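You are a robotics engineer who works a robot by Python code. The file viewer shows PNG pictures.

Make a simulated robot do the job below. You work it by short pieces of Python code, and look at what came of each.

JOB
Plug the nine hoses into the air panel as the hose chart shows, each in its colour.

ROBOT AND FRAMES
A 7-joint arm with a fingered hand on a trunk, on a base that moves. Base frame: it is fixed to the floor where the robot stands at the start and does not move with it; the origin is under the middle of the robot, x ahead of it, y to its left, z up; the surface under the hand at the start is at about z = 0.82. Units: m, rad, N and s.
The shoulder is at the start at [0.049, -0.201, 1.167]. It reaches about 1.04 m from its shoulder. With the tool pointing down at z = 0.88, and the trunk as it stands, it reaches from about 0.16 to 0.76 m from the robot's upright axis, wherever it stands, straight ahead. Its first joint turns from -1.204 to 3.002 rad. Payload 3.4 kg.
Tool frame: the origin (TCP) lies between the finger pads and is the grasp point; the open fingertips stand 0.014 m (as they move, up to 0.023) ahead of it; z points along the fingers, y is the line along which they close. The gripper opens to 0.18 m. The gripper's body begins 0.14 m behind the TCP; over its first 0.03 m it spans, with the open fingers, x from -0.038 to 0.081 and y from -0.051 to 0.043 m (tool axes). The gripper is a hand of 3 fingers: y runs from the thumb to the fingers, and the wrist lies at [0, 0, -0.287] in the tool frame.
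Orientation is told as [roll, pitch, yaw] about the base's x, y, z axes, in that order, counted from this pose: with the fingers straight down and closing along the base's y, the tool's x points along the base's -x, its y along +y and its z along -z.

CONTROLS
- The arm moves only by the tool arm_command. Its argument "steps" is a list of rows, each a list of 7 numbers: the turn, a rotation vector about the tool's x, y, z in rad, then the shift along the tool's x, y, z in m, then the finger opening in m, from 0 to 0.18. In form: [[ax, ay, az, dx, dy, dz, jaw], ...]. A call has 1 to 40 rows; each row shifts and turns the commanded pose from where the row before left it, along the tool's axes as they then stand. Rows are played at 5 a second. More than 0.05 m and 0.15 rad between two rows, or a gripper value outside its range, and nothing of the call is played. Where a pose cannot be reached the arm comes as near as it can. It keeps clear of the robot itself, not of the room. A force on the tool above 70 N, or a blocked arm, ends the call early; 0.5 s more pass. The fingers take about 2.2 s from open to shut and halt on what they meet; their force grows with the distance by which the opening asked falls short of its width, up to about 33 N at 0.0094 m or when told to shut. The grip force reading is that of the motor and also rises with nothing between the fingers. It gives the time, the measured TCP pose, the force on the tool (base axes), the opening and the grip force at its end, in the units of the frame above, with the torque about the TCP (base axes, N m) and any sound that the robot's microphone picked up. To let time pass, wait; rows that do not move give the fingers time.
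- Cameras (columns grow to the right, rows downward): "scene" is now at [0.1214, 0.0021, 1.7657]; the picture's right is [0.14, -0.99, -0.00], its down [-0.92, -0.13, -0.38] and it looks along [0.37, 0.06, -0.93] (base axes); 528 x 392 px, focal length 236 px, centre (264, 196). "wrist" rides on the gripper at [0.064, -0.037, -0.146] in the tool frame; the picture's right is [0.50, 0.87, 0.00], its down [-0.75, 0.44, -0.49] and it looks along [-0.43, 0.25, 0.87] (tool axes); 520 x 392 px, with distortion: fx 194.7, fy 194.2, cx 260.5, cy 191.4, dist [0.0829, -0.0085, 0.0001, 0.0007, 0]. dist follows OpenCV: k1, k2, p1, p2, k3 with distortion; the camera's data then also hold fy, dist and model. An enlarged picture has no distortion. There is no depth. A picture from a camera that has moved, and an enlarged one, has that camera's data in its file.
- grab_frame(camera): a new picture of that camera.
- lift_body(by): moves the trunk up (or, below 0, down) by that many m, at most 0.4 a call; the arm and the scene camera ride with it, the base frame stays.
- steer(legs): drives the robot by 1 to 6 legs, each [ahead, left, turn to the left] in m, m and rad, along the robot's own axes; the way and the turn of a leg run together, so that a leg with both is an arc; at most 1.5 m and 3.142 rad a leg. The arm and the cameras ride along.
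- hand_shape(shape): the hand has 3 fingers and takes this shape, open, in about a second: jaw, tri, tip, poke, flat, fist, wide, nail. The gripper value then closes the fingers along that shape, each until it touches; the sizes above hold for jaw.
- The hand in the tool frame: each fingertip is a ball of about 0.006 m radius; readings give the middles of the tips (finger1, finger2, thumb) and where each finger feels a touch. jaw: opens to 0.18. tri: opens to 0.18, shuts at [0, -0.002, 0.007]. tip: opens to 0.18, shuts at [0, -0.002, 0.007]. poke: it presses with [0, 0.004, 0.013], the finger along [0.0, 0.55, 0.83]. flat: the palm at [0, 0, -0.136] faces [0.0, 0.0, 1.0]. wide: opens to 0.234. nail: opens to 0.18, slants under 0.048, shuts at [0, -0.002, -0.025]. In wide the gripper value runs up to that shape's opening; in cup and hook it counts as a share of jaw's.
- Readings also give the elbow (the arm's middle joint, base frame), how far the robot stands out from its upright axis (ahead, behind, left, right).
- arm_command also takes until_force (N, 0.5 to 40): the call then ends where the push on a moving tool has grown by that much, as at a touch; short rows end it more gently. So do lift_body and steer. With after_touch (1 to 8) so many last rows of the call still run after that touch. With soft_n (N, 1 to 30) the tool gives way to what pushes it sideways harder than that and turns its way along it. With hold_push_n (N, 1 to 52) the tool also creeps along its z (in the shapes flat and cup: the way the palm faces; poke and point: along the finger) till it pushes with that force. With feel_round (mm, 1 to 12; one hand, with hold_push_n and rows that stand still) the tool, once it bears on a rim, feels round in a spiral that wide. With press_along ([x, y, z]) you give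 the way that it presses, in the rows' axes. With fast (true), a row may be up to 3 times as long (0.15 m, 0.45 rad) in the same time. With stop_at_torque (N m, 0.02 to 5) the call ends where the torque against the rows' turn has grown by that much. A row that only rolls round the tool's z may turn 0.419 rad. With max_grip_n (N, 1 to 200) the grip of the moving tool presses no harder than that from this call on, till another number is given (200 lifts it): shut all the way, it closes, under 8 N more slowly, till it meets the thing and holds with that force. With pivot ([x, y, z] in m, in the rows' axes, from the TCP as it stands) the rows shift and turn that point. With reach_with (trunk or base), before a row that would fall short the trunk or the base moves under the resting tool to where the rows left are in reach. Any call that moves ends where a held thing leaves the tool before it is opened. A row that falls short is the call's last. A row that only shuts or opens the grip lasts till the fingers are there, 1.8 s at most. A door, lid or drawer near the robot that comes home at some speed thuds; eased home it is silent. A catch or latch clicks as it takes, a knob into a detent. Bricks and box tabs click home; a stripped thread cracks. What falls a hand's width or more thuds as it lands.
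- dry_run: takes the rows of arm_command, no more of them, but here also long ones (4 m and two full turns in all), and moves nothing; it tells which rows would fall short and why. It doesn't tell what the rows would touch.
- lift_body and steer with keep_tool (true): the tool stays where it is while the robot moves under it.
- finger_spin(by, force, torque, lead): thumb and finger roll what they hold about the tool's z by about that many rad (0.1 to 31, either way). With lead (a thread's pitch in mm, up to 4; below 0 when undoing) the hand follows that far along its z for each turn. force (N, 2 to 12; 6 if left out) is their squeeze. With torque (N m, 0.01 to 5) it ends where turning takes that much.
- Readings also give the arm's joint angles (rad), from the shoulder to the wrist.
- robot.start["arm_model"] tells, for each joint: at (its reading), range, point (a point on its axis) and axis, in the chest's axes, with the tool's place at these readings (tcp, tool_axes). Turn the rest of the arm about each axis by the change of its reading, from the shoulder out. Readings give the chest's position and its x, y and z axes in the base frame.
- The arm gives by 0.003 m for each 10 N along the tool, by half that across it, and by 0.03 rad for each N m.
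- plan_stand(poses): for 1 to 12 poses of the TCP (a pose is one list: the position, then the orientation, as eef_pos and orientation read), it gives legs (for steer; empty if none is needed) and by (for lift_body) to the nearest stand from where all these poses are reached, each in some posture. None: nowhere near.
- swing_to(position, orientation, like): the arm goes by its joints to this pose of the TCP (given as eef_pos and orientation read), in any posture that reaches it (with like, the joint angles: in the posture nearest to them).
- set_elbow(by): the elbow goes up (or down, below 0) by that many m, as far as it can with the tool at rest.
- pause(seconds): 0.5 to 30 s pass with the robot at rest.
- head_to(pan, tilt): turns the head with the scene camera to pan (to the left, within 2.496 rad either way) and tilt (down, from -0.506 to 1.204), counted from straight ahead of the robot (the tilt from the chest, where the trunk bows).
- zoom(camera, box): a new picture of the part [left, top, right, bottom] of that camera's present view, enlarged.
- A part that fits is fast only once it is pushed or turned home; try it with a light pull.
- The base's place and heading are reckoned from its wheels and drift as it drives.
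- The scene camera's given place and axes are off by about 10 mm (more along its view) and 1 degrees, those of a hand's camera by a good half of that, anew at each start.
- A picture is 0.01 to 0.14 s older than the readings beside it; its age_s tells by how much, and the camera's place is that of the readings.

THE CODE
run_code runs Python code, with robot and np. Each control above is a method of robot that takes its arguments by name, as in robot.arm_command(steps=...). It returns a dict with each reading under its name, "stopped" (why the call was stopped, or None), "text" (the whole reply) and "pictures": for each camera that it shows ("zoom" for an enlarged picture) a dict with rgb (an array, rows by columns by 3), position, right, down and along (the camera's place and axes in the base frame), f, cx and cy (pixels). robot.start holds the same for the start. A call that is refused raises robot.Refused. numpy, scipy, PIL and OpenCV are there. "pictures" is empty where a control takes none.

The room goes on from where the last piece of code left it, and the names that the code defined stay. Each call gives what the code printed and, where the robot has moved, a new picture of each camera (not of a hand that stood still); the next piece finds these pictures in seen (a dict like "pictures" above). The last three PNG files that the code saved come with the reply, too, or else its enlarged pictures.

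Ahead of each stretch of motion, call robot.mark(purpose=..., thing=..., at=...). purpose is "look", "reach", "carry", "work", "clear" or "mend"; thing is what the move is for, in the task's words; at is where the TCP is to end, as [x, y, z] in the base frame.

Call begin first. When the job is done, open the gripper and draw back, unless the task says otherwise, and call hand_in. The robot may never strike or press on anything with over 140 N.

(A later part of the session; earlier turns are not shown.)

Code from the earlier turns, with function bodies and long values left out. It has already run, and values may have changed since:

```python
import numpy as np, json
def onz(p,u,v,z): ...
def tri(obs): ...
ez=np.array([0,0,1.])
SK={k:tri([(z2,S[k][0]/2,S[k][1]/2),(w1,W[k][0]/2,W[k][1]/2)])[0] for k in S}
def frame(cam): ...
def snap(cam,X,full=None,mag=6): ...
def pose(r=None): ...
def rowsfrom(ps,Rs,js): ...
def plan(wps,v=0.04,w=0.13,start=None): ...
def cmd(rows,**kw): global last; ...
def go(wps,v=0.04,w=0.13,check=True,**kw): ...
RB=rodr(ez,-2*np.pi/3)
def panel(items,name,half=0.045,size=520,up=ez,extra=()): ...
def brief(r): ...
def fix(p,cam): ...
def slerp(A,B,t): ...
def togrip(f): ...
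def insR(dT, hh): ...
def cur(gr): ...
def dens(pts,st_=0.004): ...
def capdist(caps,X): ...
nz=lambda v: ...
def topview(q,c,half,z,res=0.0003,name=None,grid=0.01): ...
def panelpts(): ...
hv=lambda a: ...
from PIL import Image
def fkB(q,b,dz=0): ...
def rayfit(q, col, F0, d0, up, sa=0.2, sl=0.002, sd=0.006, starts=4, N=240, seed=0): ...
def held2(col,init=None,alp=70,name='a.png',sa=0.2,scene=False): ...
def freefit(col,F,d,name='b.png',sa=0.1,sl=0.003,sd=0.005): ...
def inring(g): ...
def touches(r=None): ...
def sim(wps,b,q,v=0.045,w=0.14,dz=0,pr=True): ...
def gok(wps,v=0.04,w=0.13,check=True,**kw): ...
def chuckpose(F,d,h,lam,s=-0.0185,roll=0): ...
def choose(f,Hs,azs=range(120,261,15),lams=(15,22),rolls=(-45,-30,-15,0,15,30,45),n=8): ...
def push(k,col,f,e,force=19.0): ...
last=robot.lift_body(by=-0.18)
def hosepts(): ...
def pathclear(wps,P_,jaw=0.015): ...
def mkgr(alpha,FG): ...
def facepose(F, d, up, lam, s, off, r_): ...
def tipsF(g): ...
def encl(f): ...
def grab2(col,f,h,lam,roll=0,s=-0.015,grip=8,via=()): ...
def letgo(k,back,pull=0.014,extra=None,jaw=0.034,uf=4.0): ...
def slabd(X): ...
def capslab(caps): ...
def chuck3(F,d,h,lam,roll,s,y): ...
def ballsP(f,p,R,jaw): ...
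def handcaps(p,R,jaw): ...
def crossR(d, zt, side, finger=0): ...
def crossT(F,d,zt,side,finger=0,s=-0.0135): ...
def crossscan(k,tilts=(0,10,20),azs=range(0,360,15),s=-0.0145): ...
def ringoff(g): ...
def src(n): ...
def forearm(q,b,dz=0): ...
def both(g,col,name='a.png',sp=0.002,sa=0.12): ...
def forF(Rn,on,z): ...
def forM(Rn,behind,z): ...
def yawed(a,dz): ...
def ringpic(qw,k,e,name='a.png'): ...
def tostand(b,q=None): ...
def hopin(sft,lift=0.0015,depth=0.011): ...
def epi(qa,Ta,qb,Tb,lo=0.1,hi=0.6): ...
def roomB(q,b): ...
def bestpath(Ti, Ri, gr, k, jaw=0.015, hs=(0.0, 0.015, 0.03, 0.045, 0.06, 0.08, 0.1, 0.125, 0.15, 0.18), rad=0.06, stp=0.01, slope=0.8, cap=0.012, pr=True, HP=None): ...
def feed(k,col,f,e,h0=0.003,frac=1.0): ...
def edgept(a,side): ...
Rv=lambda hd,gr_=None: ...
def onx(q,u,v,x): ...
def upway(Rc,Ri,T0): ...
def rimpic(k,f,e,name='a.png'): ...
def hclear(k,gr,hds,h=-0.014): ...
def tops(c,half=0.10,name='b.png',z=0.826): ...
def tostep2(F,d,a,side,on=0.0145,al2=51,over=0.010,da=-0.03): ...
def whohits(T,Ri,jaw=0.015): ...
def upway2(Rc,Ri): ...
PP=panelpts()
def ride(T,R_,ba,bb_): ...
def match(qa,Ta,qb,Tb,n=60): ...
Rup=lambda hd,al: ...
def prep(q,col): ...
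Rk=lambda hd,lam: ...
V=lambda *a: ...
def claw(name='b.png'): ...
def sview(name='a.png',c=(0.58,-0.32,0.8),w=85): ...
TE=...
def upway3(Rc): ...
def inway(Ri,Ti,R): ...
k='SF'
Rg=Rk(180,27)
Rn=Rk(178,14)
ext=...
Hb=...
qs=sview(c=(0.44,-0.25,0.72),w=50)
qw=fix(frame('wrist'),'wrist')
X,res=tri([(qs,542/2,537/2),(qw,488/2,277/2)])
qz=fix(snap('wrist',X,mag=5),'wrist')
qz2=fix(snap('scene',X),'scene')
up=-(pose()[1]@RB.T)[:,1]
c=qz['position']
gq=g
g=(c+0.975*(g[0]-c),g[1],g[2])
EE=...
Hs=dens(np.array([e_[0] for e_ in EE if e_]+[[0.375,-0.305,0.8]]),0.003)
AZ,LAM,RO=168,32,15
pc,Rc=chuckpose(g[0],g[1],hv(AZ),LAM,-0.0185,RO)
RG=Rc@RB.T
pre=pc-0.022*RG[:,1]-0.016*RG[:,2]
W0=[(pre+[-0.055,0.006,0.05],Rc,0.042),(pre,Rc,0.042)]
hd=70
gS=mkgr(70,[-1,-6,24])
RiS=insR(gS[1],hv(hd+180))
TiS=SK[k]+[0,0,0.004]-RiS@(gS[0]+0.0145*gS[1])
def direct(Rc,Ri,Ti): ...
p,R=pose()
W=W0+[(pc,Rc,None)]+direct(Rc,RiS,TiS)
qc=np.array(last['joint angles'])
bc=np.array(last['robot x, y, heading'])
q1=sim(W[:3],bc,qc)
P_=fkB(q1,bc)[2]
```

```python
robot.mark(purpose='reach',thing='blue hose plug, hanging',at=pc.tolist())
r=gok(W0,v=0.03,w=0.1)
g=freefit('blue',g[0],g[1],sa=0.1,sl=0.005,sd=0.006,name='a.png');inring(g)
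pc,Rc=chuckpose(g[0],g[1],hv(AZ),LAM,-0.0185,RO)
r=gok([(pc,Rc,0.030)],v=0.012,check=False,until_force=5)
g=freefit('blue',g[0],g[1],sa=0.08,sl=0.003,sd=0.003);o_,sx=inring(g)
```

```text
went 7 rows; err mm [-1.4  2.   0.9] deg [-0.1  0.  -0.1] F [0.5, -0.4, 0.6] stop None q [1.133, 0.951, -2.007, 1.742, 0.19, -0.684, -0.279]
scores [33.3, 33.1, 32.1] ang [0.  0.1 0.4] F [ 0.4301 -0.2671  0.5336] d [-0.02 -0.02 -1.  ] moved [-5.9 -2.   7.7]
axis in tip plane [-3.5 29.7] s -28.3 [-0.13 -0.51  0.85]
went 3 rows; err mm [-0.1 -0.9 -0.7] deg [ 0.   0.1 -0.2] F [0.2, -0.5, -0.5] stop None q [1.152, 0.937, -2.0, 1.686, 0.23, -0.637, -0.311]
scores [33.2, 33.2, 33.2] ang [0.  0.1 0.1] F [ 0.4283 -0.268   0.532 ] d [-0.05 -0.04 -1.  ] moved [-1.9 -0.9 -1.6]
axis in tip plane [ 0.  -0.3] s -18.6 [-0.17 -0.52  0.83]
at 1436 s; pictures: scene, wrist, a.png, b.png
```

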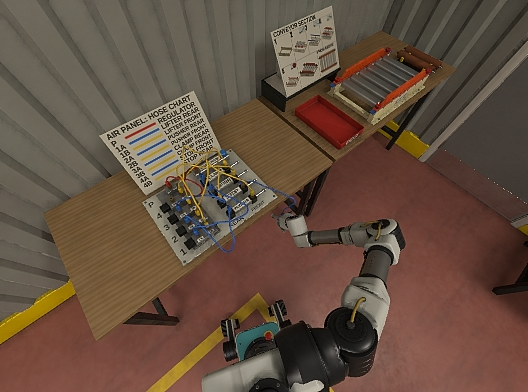

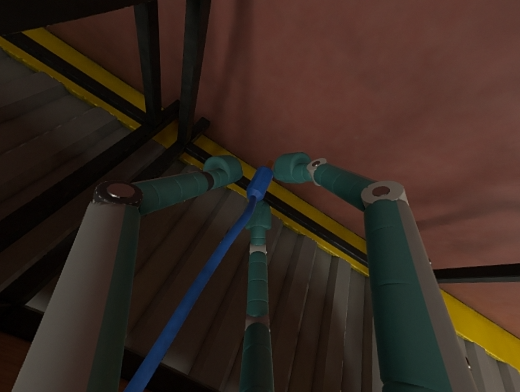

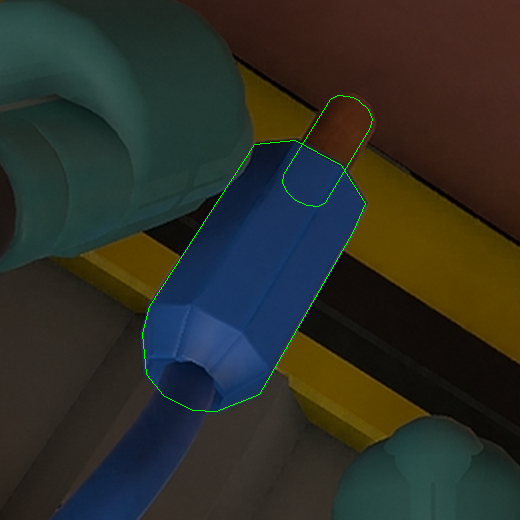

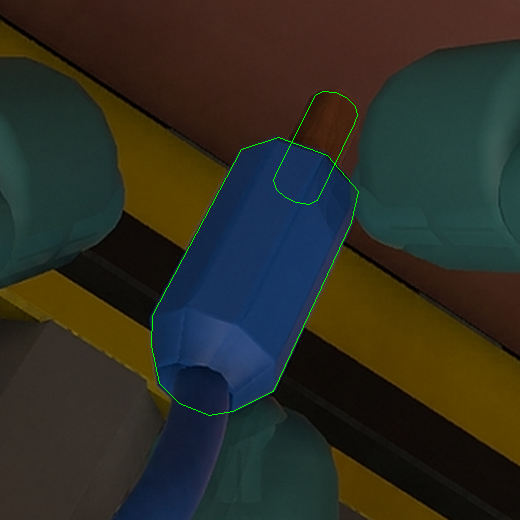

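```python
def balls_s(f):
    p,R=pose();return np.array([(p+R@np.array(t)-f[0])@f[1] for t in last['fingertips']])
def alive(): return last['gripper_width']>0.005 and touches()>=2
r=cmd([[0,0,0,0,0,0,0.0]],max_grip_n=7);brief(r)
f=held2('blue',init=g[:2],name='c.png');gr=togrip(f);sm=balls_s(f).mean();print('mean s',sm)
e=np.array([0.0003,0,0])
if -0.0212<sm<-0.016 and touches()==3:
    robot.mark(purpose='carry',thing='blue hose plug to STOP FRONT',at=(SK[k]+[0,0,0.025]).tolist())
    gm=(0.5*(gr[0]+gS[0]),nz(gr[1]+gS[1]));Ri=insR(gm[1],hv(hd+180));Ti=SK[k]+[0,0,0.004]-Ri@(gm[0]+0.0145*gm[1])
    r=gok(direct(pose()[1],Ri,Ti),v=0.042,w=0.135,check=False);print(r['gripper_width'],r['grasp_force'],r['clock'])
    f=held2('blue',init=cur(gm),name='c.png');gr=togrip(f);tilt=np.degrees(np.arccos(-f[1][2]));print('tip off',((f[0]+0.0142*f[1]-SK[k]-e)*1000).round(1))
    if alive() and tilt<16:
        f,off=feed(k,'blue',f,e);gr=togrip(f)
        if off[2]<-0.004 and np.linalg.norm(off[:2])<0.003:
            robot.mark(purpose='work',thing='blue plug into STOP FRONT',at=(pose()[0]-[0,0,0.009]).tolist())
            ok=push(k,'blue',f,e);print(ok)
            f=held2('blue',init=cur(gr),sa=0.1);print('tip off',((f[0]+0.0142*f[1]-SK[k]-e)*1000).round(1))
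        else: qr,tz=rimpic(k,f,e,'b.png')
```

```text
p [0.4258, -0.2667, 0.5568] F [-0.1, 0.3, 0.2] T [0.02, 0.01, 0.02] w 0.0112 g 7.1
  tipsG [[0.3, -11.7, 7.2], [11.8, 6.3, 7.3], [-8.3, 4.9, 6.9]]
  > mean force: [0.04, -0.36, -0.03]
  touchG [[2.2, -8.0, 7.8], [8.4, 4.3, 6.6], [-5.2, 4.0, 7.4]]
scores [20.4, 20.3, 20.2, 20.2] ang [0.  0.  0.1 0.1] k 0.985 | tilt 14.5 G: F [-0.9 -6.5 26. ] alpha 73.1 side -1.6 ball dist [10.5 14.   9.6] ball s [-16.5 -21.9 -21.3]
mean s -0.01990474388781129
went 22 rows; err mm [ 3.2 -1.3 -0.3] deg [ 0.2 -0.1  0.1] F [-0.2, -0.5, -0.3] stop None q [1.794, 0.267, -1.765, 1.304, 1.562, -1.731, 0.508]
0.0101 7.2 1442.9
scores [6.7, 6.6, 6.3, 6.2] ang [0.  0.1 0.1 0.1] k 0.964 | tilt 6.8 G: F [ 2.1 -1.8 27.9] alpha 78.0 side -2.4 ball dist [14.3  9.5 11.5] ball s [-18.  -22.2 -21.4]
tip off [  3.1 -13.7   7.8]
went 2 rows; err mm [-0.2 -0.3  0.8] deg [-0.2 -0.1 -0. ] F [0.1, 0.4, 0.0] stop None q [1.785, 0.365, -1.702, 1.433, 1.567, -1.669, 0.557]
scores [15.1, 15.1, 15.1, 15.1] ang [0.  0.1 0.1 0. ] k 0.969 | tilt 0.8 G: F [ 1.4 -2.7 28.5] alpha 77.4 side -2.0 ball dist [13.5 10.5 10.8] ball s [-18.8 -23.  -22.4]
tip off [-0.6  1.   3.2]
went 5 rows; err mm [0.4 1.  3.1] deg [0. 0. 0.] F [-0.8, -0.3, 1.3] stop stopped in row 5: the force on the tool changed by as much as was asked; the commanded pose now lies on the row's line, as far along as the tool got q [1.772, 0.365, -1.703, 1.431, 1.555, -1.66, 0.557]
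  p [0.5493, -0.1302, 0.917] F [-0.8, -0.3, 1.3] T [0.0, -0.02, -0.02] w 0.01 g 7.5
  tipsG [[1.4, -10.8, 7.2], [11.8, 6.3, 7.3], [-8.3, 4.9, 6.9]]
  touchG [[1.8, -6.6, 7.6], [8.5, 4.7, 6.7], [-4.9, 3.7, 6.6]]
  > stopped in row 5: the force on the tool changed by as much as was asked; the commanded pose now lies on the row's line, as far along as the tool got
scores [17.1, 17.0, 17.0, 16.9] ang [0.  0.1 0.1 0.4] k 0.976 | tilt 3.9 G: F [ 0.6 -1.5 27.2] alpha 82.0 side -1.6 ball dist [12.1 11.8 10. ] ball s [-18.5 -21.1 -20.7]
tip off mm [-1.1 -0.6 -5.3]
went 11 rows; err mm [-2.7  0.9  8. ] deg [ 0.2  0.1 -0. ] F [0.8, -0.8, 13.8] stop None q [1.751, 0.365, -1.709, 1.431, 1.534, -1.646, 0.56]
  p [0.5469, -0.1301, 0.9051] F [0.8, -0.8, 13.8] T [-0.03, 0.02, 0.0] w 0.0105 g 7.2
  tipsG [[0.3, -9.3, 5.6], [11.8, 6.8, 7.0], [-8.3, 4.9, 6.9]]
  touchG [[0.9, -6.0, 7.5], [8.5, 5.6, 7.2], [-4.8, 4.5, 7.0]]
  > heard: snap
went down mm 11.9 of 8.9
True
scores [14.2, 14.2, 14.1, 14.1] ang [0.  0.2 0.  0.1] k 0.974 | tilt 0.4 G: F [ 2.1 -1.9 22. ] alpha 78.5 side -2.4 ball dist [10.8 10.6 11.6] ball s [-14.5 -16.8 -15.7]
tip off [ -1.5   1.3 -12.2]
at 1449 s; pictures: scene, wrist, c.png, b.png, a.png
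```

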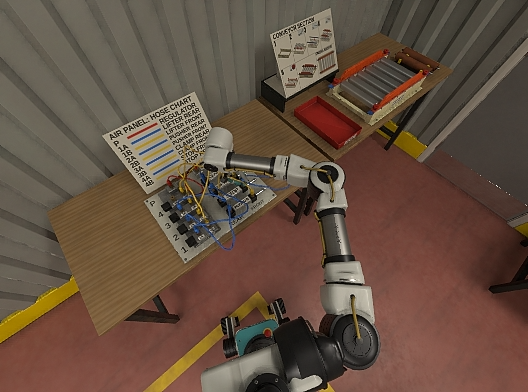

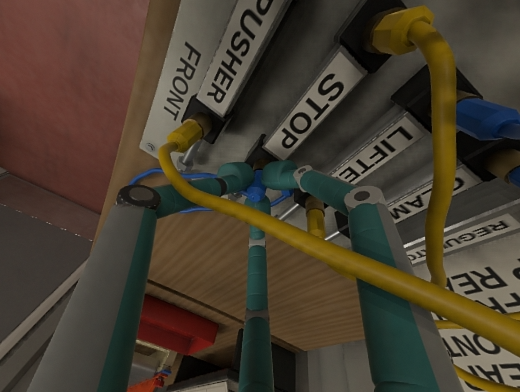

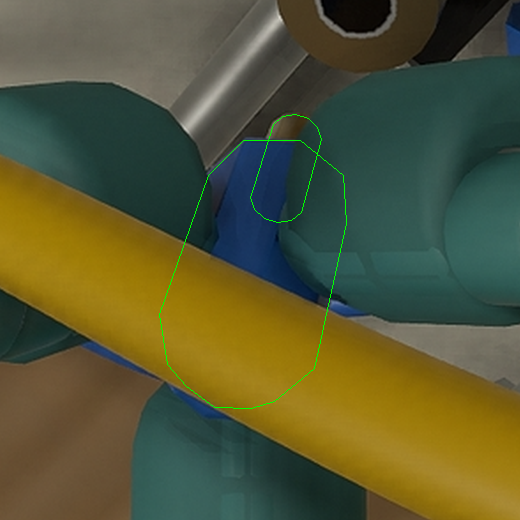

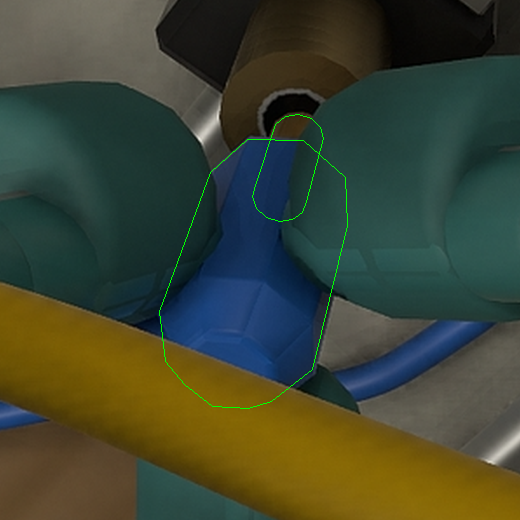

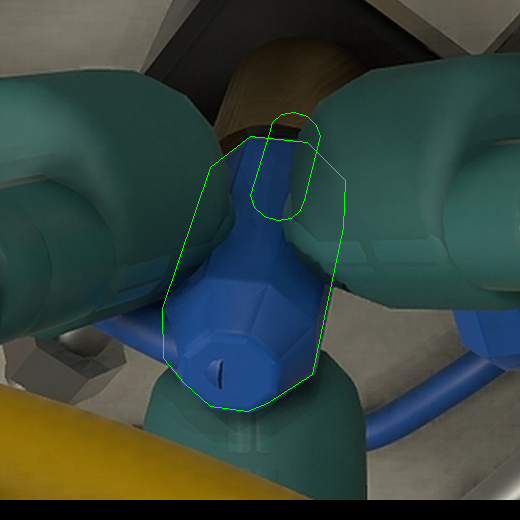

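```python
p,R=pose();back=np.array([-0.003,-0.02,0]);ext=[(V(0.53,-0.21,1.01),R,0.028)]
print(pathclear([(p+0.35*back+[0,0,0.028],R,None),(p+back+[0,0,0.064],R,None)]+ext,hosepts(),0.028))
r=letgo(k,back,pull=0.013,jaw=0.028,extra=ext);PP=panelpts()
qs=sview(name='a.png',c=(0.52,-0.2,0.85),w=45)
qw=fix(frame('wrist'),'wrist');Image.fromarray(np.clip((qw['rgb']/255.)**0.75*255,0,255).astype(np.uint8)).resize((1040,784),Image.BICUBIC).save('b.png')
```

```text
[-3, 3, 9, 11, 17, 26, 35, 44, 54, 65]
pull: F [0.3, -1.3, -4.7] rose mm 3.0 ['mean force: [1.12, -0.11, -3.45]']
went 6 rows; err mm [-1.2  1.4  2.3] deg [0.  0.2 0. ] F [0.1, 0.6, -0.4] stop None q [1.892, 0.489, -1.623, 1.426, 1.6, -1.798, 0.417]
heard []
at 1457 s; pictures: scene, wrist, a.png, b.png
```

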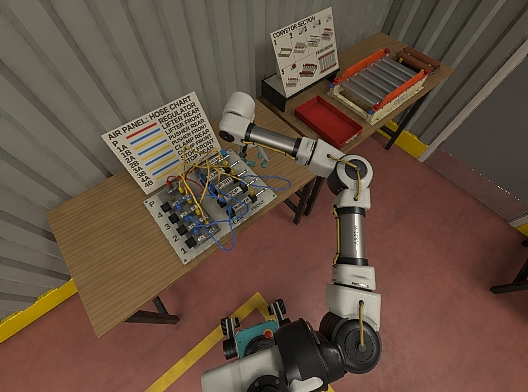

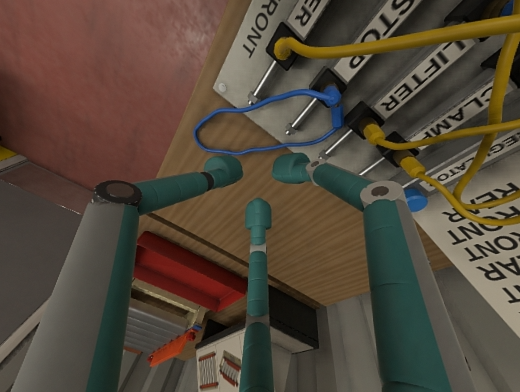

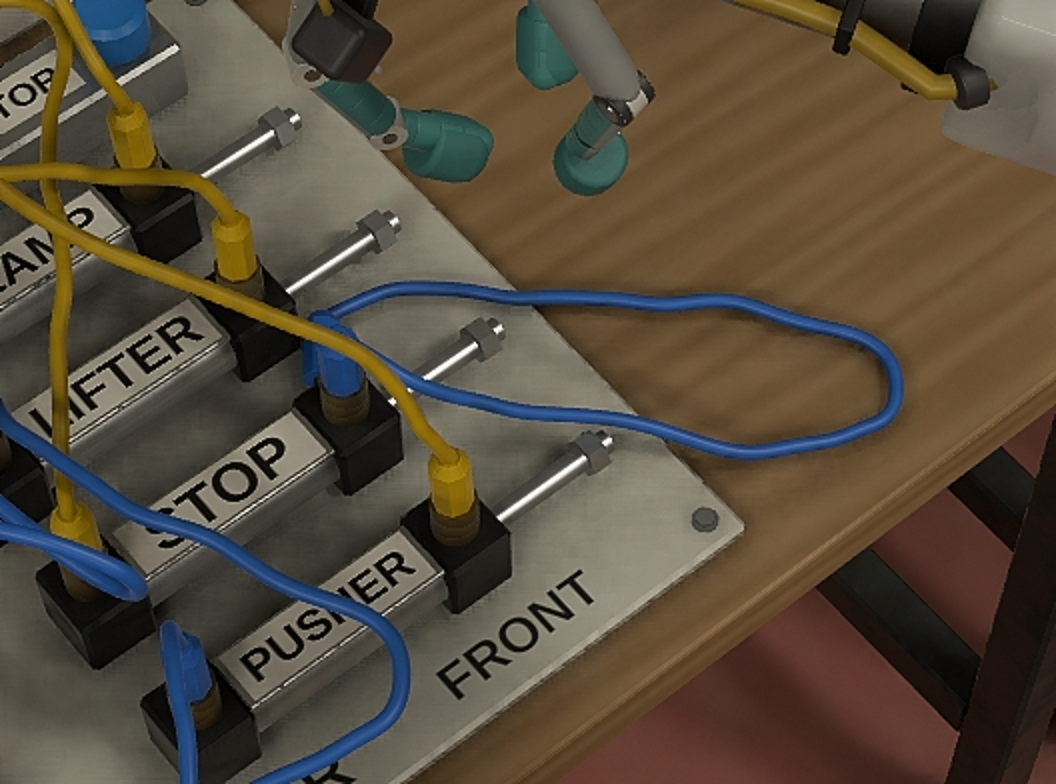

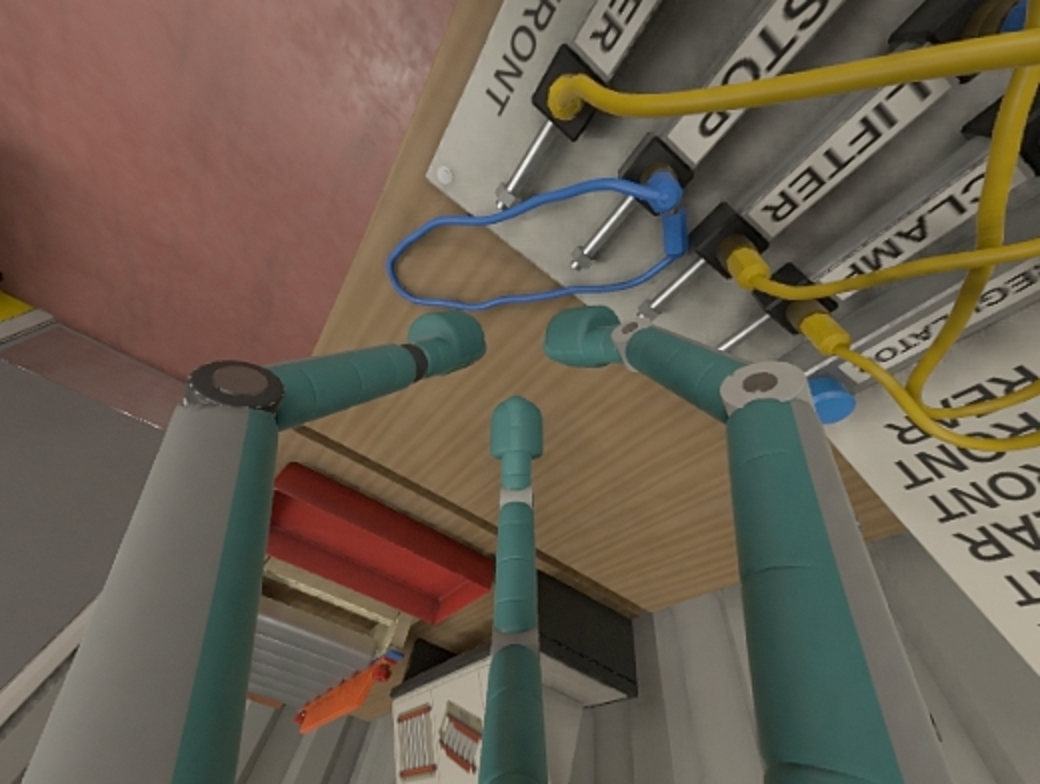

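```python
im1=topview(qs,[0.51,-0.25],0.11,0.822,res=0.00044);im2=topview(qw,[0.51,-0.25],0.11,0.822,res=0.00044)
im=Image.new('RGB',(1000,500));im.paste(im1,(0,0));im.paste(im2,(500,0));im.save('a.png')
Tw=[(672,258),(640,280),(600,288),(560,292),(520,299),(480,305),(440,304),(405,295),(391,268),(405,242),(440,221),(480,220),(520,208),(570,190),(620,185)]
Ts=[(335,315),(400,290),(460,290),(520,297),(600,298),(660,304),(720,300),(790,322),(860,338),(897,380),(870,425),(810,445),(750,452),(690,438),(600,416),(510,410),(420,388),(370,360)]
print(epi(qw,Tw,qs,Ts,0.1,0.5));print([onz(qw,u/2,v/2,0.822).round(4).tolist() for u,v in Tw[3:11]])
```

```text
[[], [[0.6, -0.186, 0.837]], [[0.581, -0.21, 0.841], [0.583, -0.212, 0.833]], [[0.56, -0.234, 0.84], [0.562, -0.237, 0.831]], [[0.541, -0.263, 0.836], [0.543, -0.268, 0.825]], [[0.518, -0.29, 0.838], [0.519, -0.295, 0.83]], [[0.492, -0.319, 0.829], [0.492, -0.325, 0.821], [0.492, -0.331, 0.812], [0.493, -0.377, 0.739], [0.493, -0.383, 0.731]], [[0.466, -0.31, 0.864], [0.465, -0.314, 0.858], [0.465, -0.319, 0.851], [0.464, -0.323, 0.845], [0.463, -0.328, 0.838], [0.463, -0.334, 0.83], [0.462, -0.339, 0.822]], [[0.46, -0.24, 0.954], [0.46, -0.242, 0.95], [0.441, -0.32, 0.829]], [[0.462, -0.214, 0.971], [0.462, -0.216, 0.967], [0.441, -0.289, 0.834], [0.44, -0.291, 0.83]], [[0.471, -0.19, 0.984], [0.456, -0.251, 0.845], [0.455, -0.253, 0.839]], [[0.483, -0.181, 0.977], [0.479, -0.226, 0.856], [0.479, -0.229, 0.849]], [[0.492, -0.165, 0.984], [0.492, -0.167, 0.98], [0.495, -0.197, 0.872], [0.495, -0.198, 0.867]], [[0.501, -0.148, 0.989], [0.501, -0.149, 0.988], [0.511, -0.166, 0.886]], [[0.514, -0.137, 0.982], [0.528, -0.144, 0.904]]]
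[[0.5647, -0.241, 0.822], [0.5432, -0.2696, 0.822], [0.5199, -0.2991, 0.822], [0.4916, -0.324, 0.822], [0.4621, -0.3392, 0.822], [0.44, -0.3247, 0.822], [0.4389, -0.2956, 0.822], [0.4532, -0.2608, 0.822]]
at 1457 s; pictures: a.png
```

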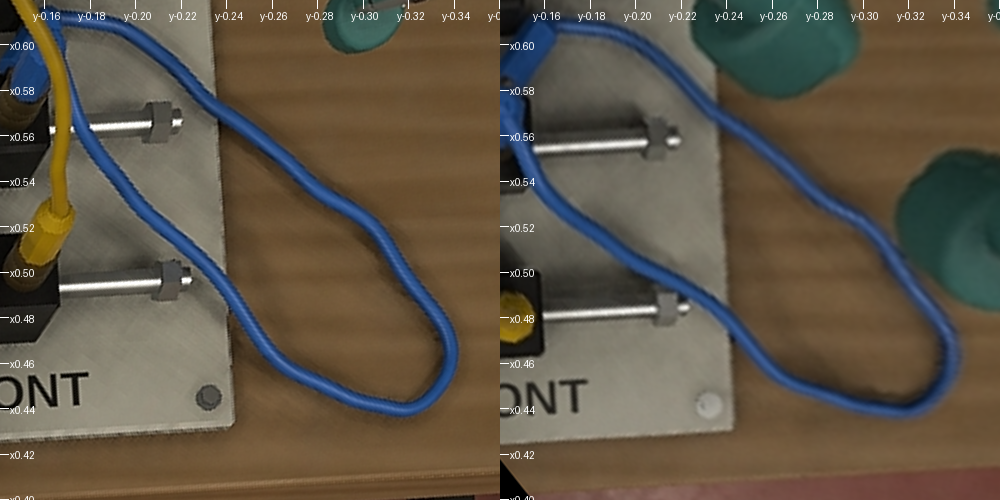

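```python
Pp=V(0.536,-0.276,0.0);Rp=Rk(142,0);Pp=Pp-0.002*hv(142);p,R=pose()
W=[(Pp+[0,0.008,0.90],slerp(R,Rp,0.9),0.03),(Pp+[0,0,0.845],Rp,0.03,0.015)]
print(min(pathclear(W,PP,0.03)),capdist(handcaps(Pp+[0,0,0.832],Rp,0.03),PP).min())
robot.mark(purpose='mend',thing='blue hose, free leg, to draw its plug out',at=(Pp+[0,0,0.833]).tolist())
r=gok(W,v=0.03,w=0.14)
r=go([(Pp+[0,0,0.828],Rp,None)],v=0.003,until_force=3.5,check=False);brief(r)
p,R=pose();print([(p+R@np.array(t)).round(4).tolist() for t in last['fingertips']])
claw('b.png')
```

```text
27 0.026943407869785524
went 12 rows; err mm [-0.1  0.5 -0.7] deg [ 0.  -0.1 -0.2] F [0.6, -0.3, -0.2] stop None q [1.634, 0.599, -1.616, 1.269, 1.56, -1.504, -1.094]
went 6 rows; err mm [ 0.5 -1.7  7.2] deg [-0.1  0.  -0.2] F [-0.4, 0.5, 2.8] stop stopped in row 6: the force on the tool changed by as much as was asked; the commanded pose now lies on the row's line, as far along as the tool got q [1.614, 0.592, -1.613, 1.251, 1.55, -1.492, -1.105]
  p [0.5381, -0.2789, 0.8352] F [-0.4, 0.5, 2.8] T [0.04, -0.03, 0.06] w 0.0297 g 0.0
  tipsG [[0.8, -21.0, 7.2], [17.4, 10.4, 7.5], [-19.2, 10.7, 6.4]]
  touchG [[-1.0, -19.7, 14.8], [17.6, 10.1, 14.7], None]
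  > stopped in row 6: the force on the tool changed by as much as was asked; the commanded pose now lies on the row's line, as far along as the tool got
[[0.522, -0.2654, 0.828], [0.557, -0.2715, 0.8277], [0.5348, -0.3006, 0.8288]]
at 1462 s; pictures: scene, wrist, b.png
```

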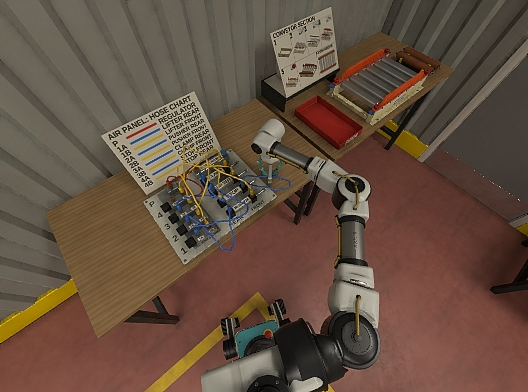

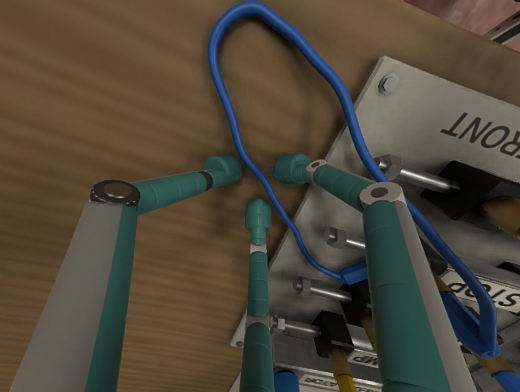

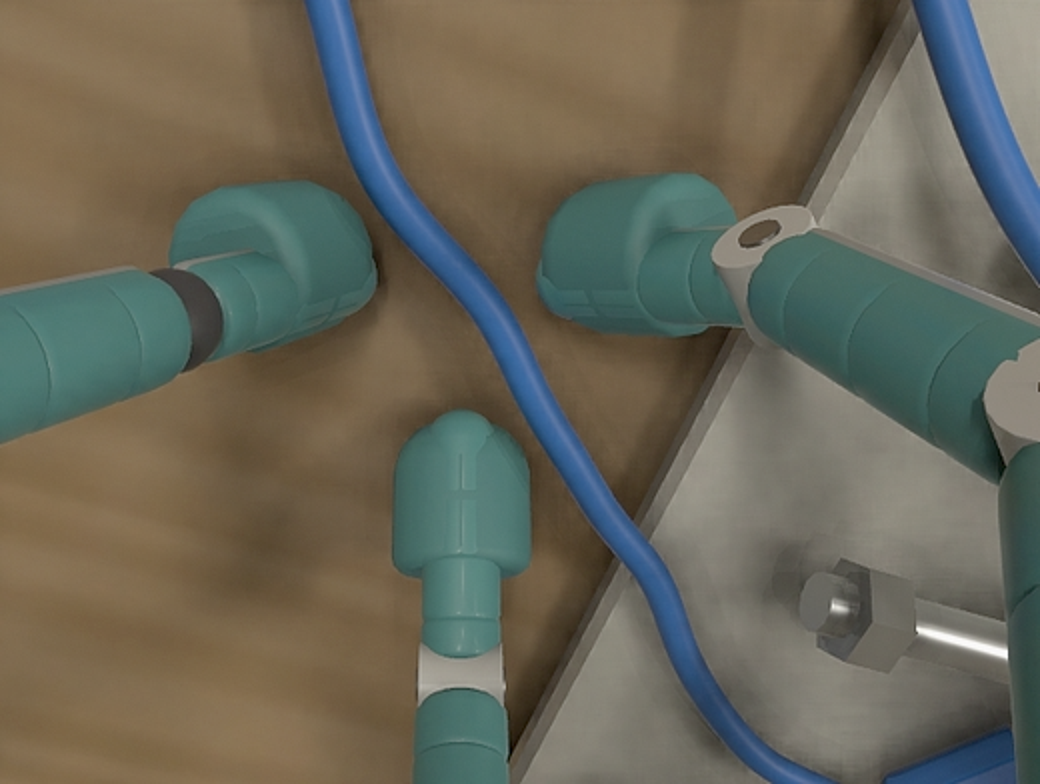

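```python
p,R=pose()
r=cmd([[0,0,0,0,0,0,0.0]],max_grip_n=5);brief(r)
robot.mark(purpose='mend',thing='blue hose, loose end over the table edge',at=[0.325,-0.275,0.77])
r=gok([(p+[-0.004,-0.008,0.03],R,0.),(p+[-0.012,-0.02,0.07],R,0.)],v=0.02,check=False);brief(r)
claw('b.png');qs=sview(name='a.png',c=(0.52,-0.22,0.85),w=45)
```

```text
p [0.5402, -0.2783, 0.8358] F [1.5, 0.8, 4.0] T [0.02, -0.03, 0.02] w 0.0002 g 0.7
  tipsG [[0.4, -11.3, 9.1], [7.4, 4.6, 8.0], [-7.6, 4.5, 8.2]]
  > mean force: [-0.22, 0.56, 3.61]
  touchG [[0.6, -11.6, 15.8], [7.0, 3.0, 15.7], None]
went 4 rows; err mm [-2.1 -1.2 -2. ] deg [ 0.1 -0.   0.2] F [0.4, 0.0, 0.7] stop None q [1.693, 0.651, -1.562, 1.299, 1.581, -1.604, -1.119]
  p [0.524, -0.3001, 0.9032] F [0.4, 0.0, 0.7] T [0.01, -0.01, -0.01] w 0.0002 g 5.8
  tipsG [[-0.1, -10.7, 8.0], [3.2, 2.9, 8.2], [-6.0, 3.1, 6.8]]
at 1465 s; pictures: scene, wrist, b.png, a.png
```

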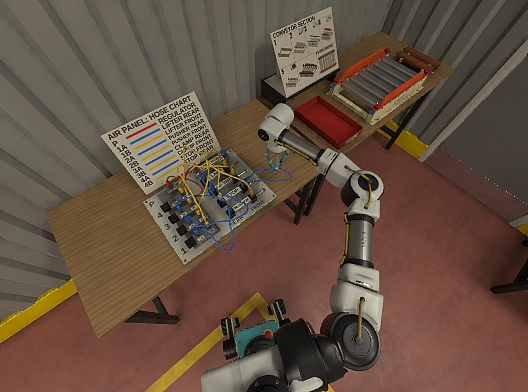

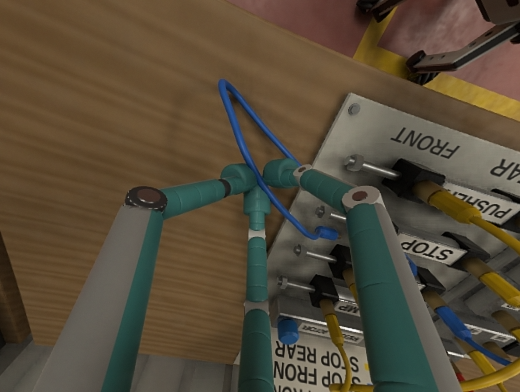

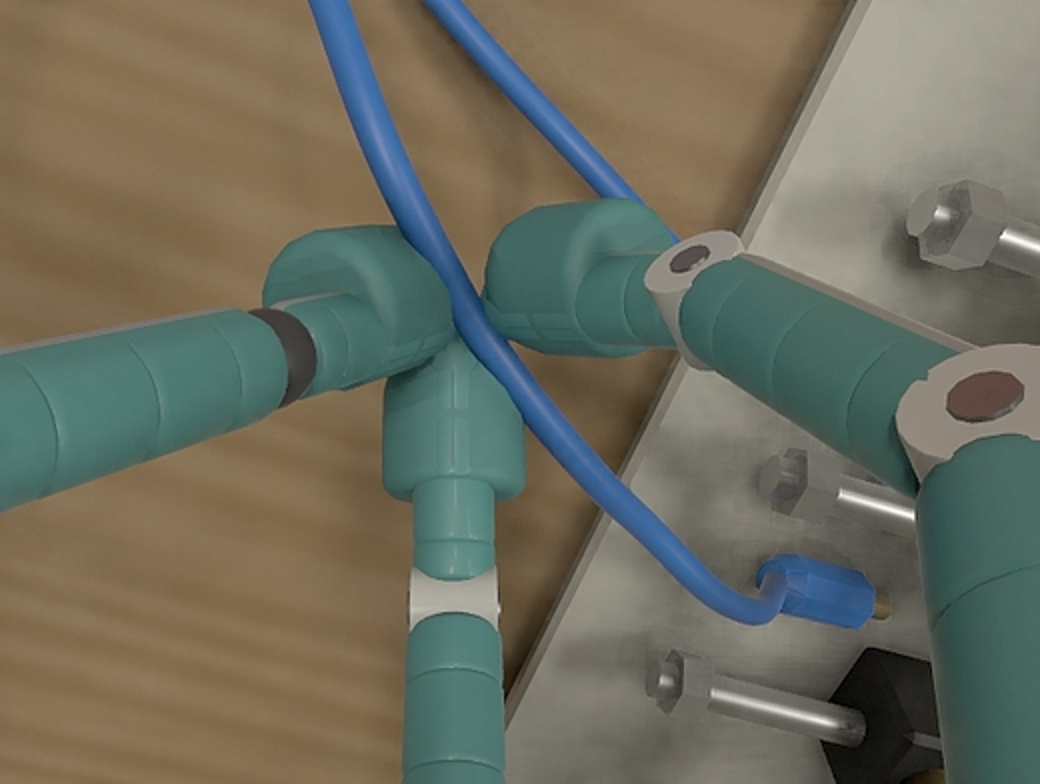

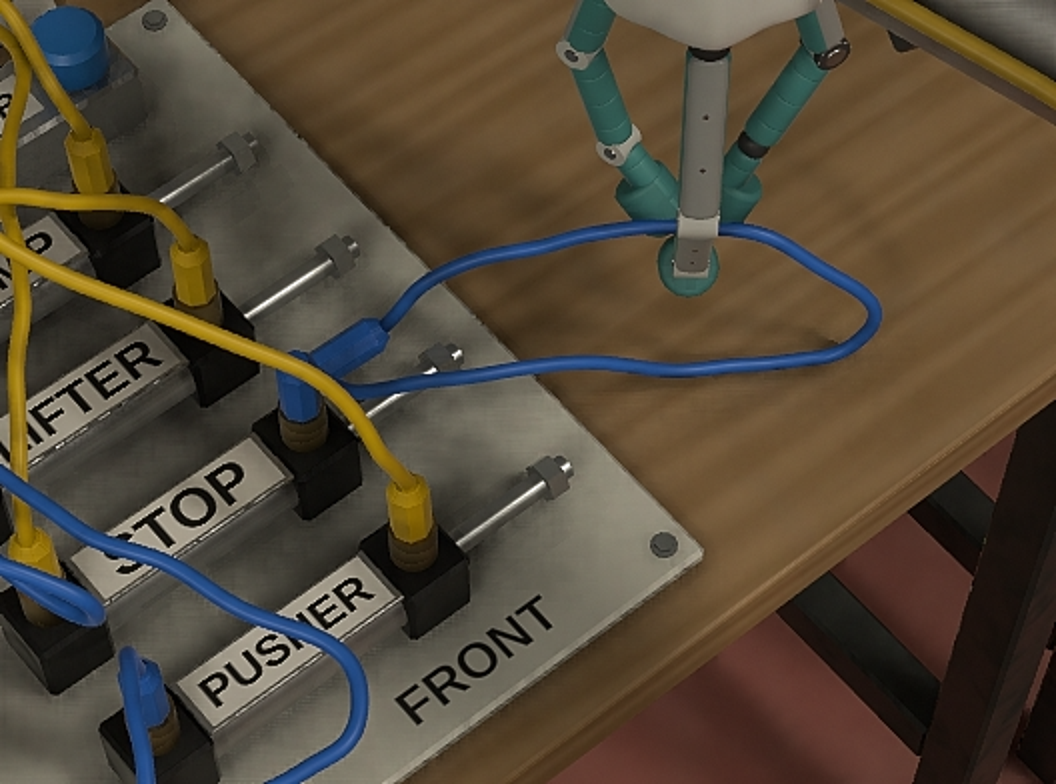

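```python
W=[(V(0.49,-0.335,0.985),Rk(130,2),0.),(V(0.39,-0.34,0.985),Rk(115,4),0.),(V(0.325,-0.32,0.90),Rk(115,6),0.),(V(0.32,-0.305,0.78),Rk(125,10),0.)]
r=gok(W,v=0.028,w=0.1);brief(r)
qs=sview(name='a.png',c=(0.42,-0.26,0.78),w=55)
qw=fix(frame('wrist'),'wrist');Image.fromarray(np.clip((qw['rgb']/255.)**0.7*255,0,255).astype(np.uint8)).resize((1040,784),Image.BICUBIC).save('b.png')
```

```text
went 16 rows; err mm [-1.2  1.4  1.9] deg [-0.4 -0.2  0.1] F [0.8, 0.8, 0.8] stop None q [1.508, 1.201, -1.737, 2.147, 1.176, -1.356, -0.45]
  p [0.3188, -0.3036, 0.7819] F [0.8, 0.8, 0.8] T [0.08, 0.02, -0.08] w 0.0008 g 5.0
  tipsG [[-0.1, -10.7, 8.0], [5.4, 3.5, 7.9], [-5.0, 3.3, 6.4]]
at 1469 s; pictures: scene, wrist, a.png, b.png
```

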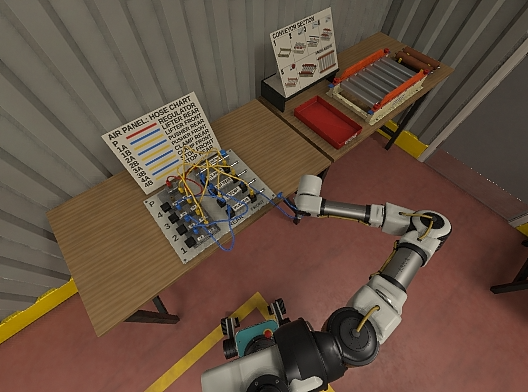

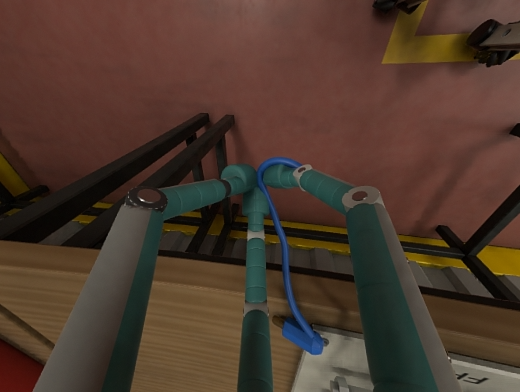

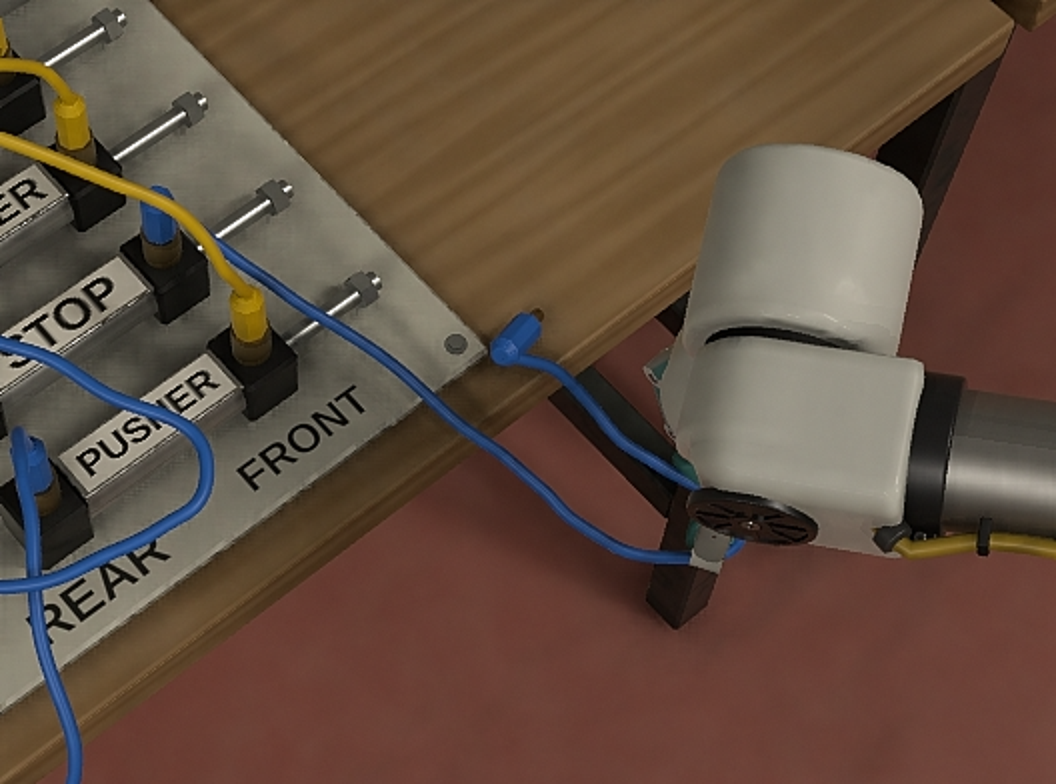

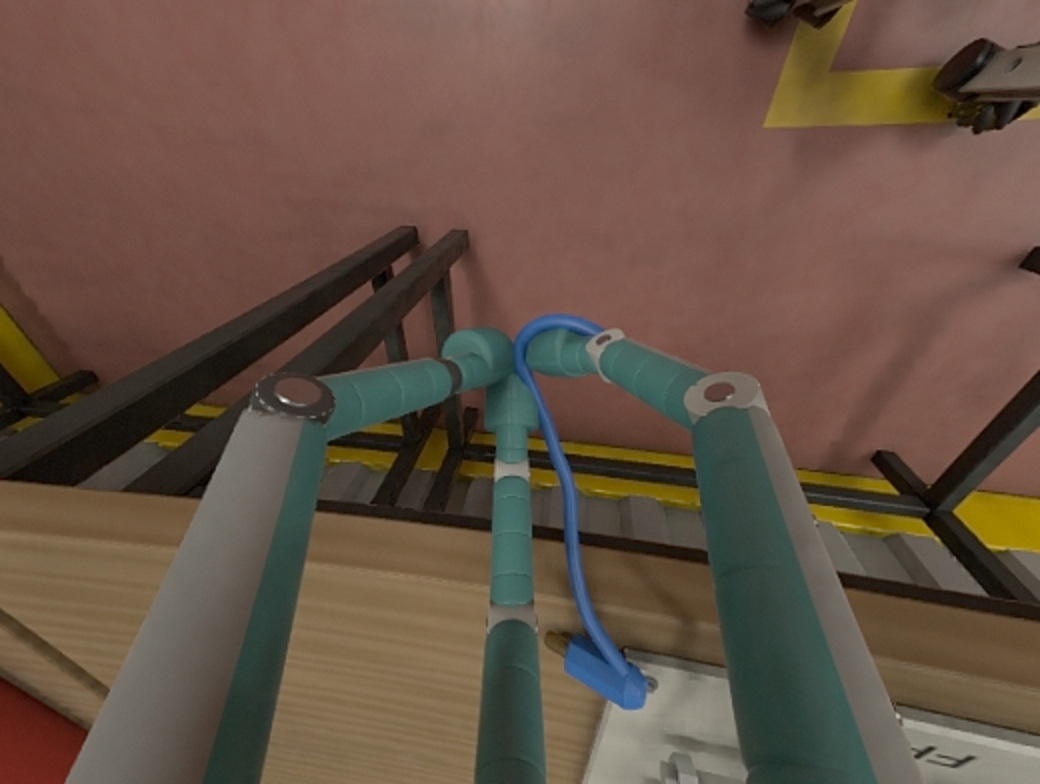

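```python
p,R=pose()
r=go([(p+[-0.018,0.0,-0.036],Rk(128,10),0.)],v=0.005,until_force=4,check=False);brief(r)
p,R=pose();robot.mark(purpose='clear',thing='blue hose, hanging',at=(p+[0.012,0.005,0]).tolist())
r=go([(p+[0.012,0.005,0.0],R,0.042)],v=0.01,check=False);brief(r)
qs=sview(name='a.png',c=(0.42,-0.26,0.75),w=55)
qw=fix(frame('wrist'),'wrist');Image.fromarray(np.clip((qw['rgb']/255.)**0.7*255,0,255).astype(np.uint8)).resize((1040,784),Image.BICUBIC).save('b.png')
```

```text
went 9 rows; err mm [7.6 0.4 9.3] deg [-0.3  0.1  1.1] F [3.3, 3.0, 1.4] stop stopped in row 9: the force on the tool changed by as much as was asked; the commanded pose now lies on the row's line, as far along as the tool got q [1.452, 1.22, -1.756, 2.157, 1.108, -1.3, -0.468]
  p [0.3084, -0.3032, 0.7552] F [3.3, 3.0, 1.4] T [0.1, 0.0, -0.09] w 0.0007 g 5.0
  tipsG [[1.4, -11.2, 8.6], [5.4, 3.5, 7.9], [-5.0, 2.4, 6.3]]
  > stopped in row 9: the force on the tool changed by as much as was asked; the commanded pose now lies on the row's line, as far along as the tool got
went 3 rows; err mm [-1.7 -0.5 -1. ] deg [ 0.5  0.  -0.8] F [0.2, -0.7, 0.0] stop None q [1.45, 1.19, -1.754, 2.142, 1.103, -1.309, -0.466]
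  p [0.3187, -0.2987, 0.7542] F [0.2, -0.7, 0.0] T [0.0, 0.0, 0.01] w 0.0444 g 0.0
  tipsG [[0.3, -29.9, 7.1], [26.1, 14.0, 6.5], [-23.9, 13.2, 6.9]]
at 1473 s; pictures: scene, wrist, a.png, b.png
```

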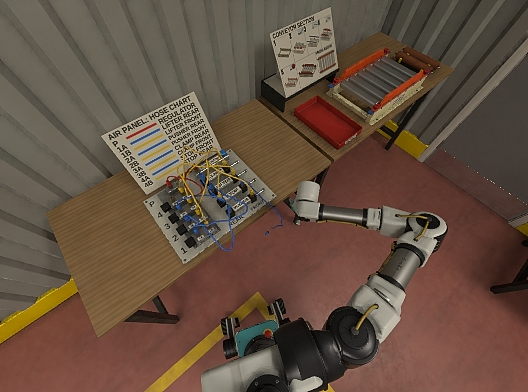

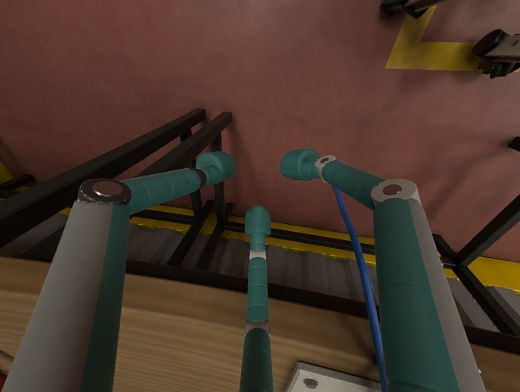

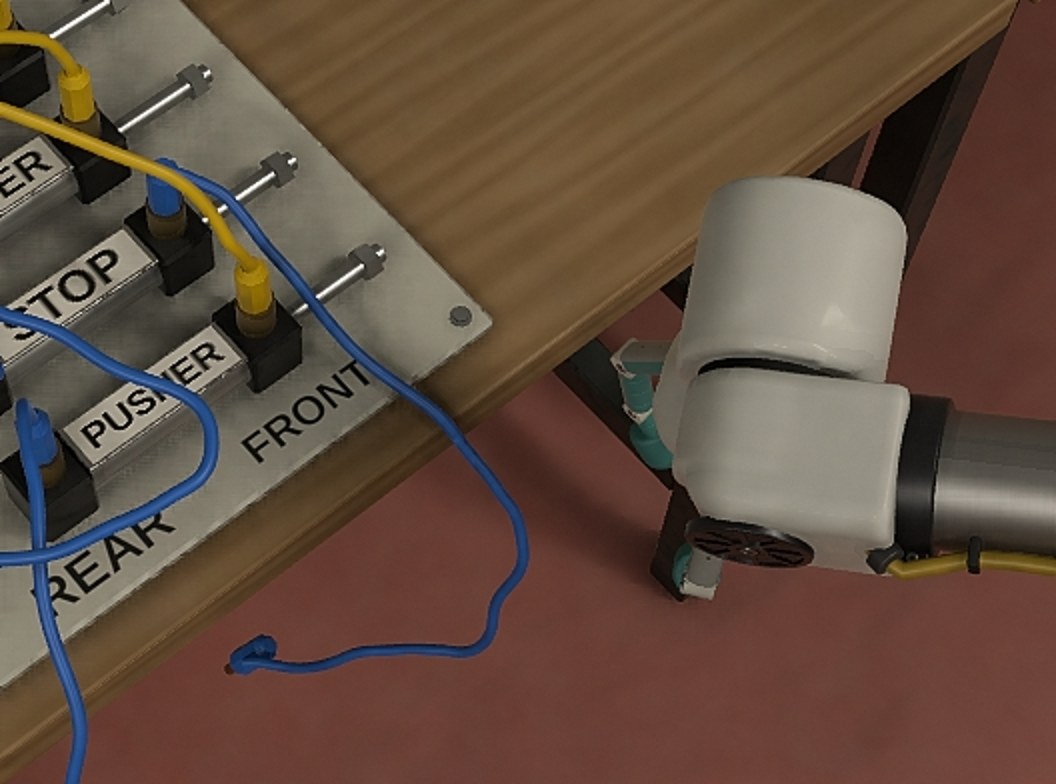

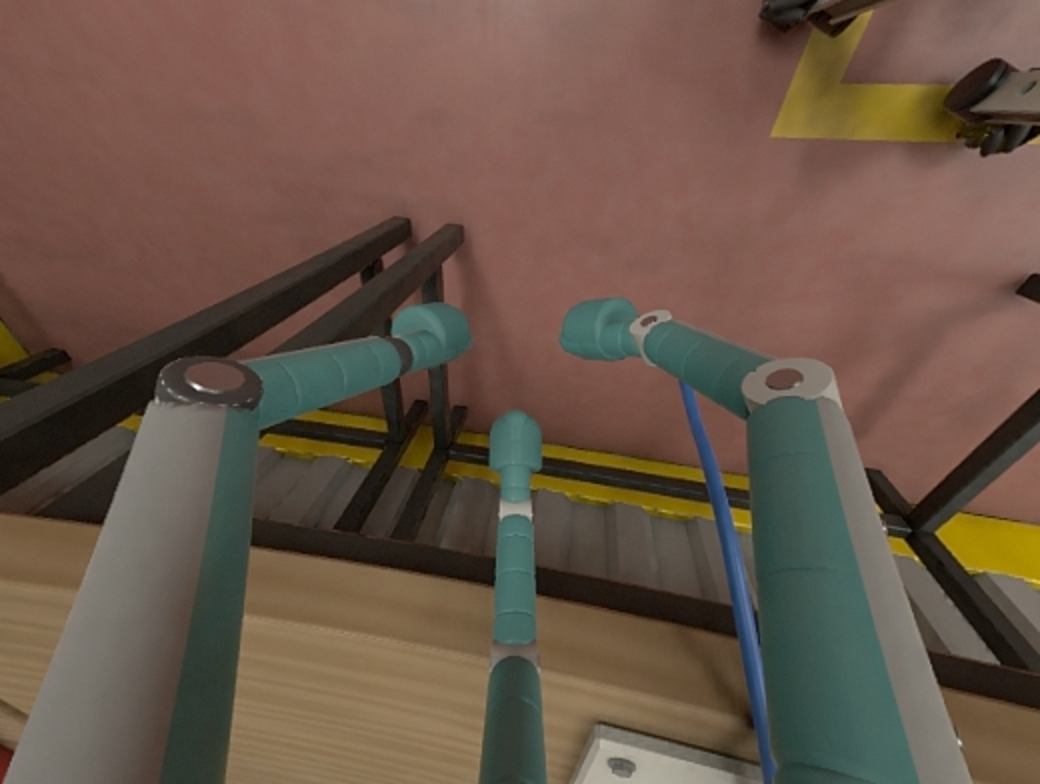

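```python
import time
for i in range(3):
    time.sleep(2.0);frame('scene')
qs=sview(name='a.png',c=(0.42,-0.22,0.72),w=55)
qw=fix(frame('wrist'),'wrist');Image.fromarray(np.clip((qw['rgb']/255.)**0.7*255,0,255).astype(np.uint8)).resize((1040,784),Image.BICUBIC).save('b.png')
```

```text
at 1479 s; pictures: a.png, b.png
```

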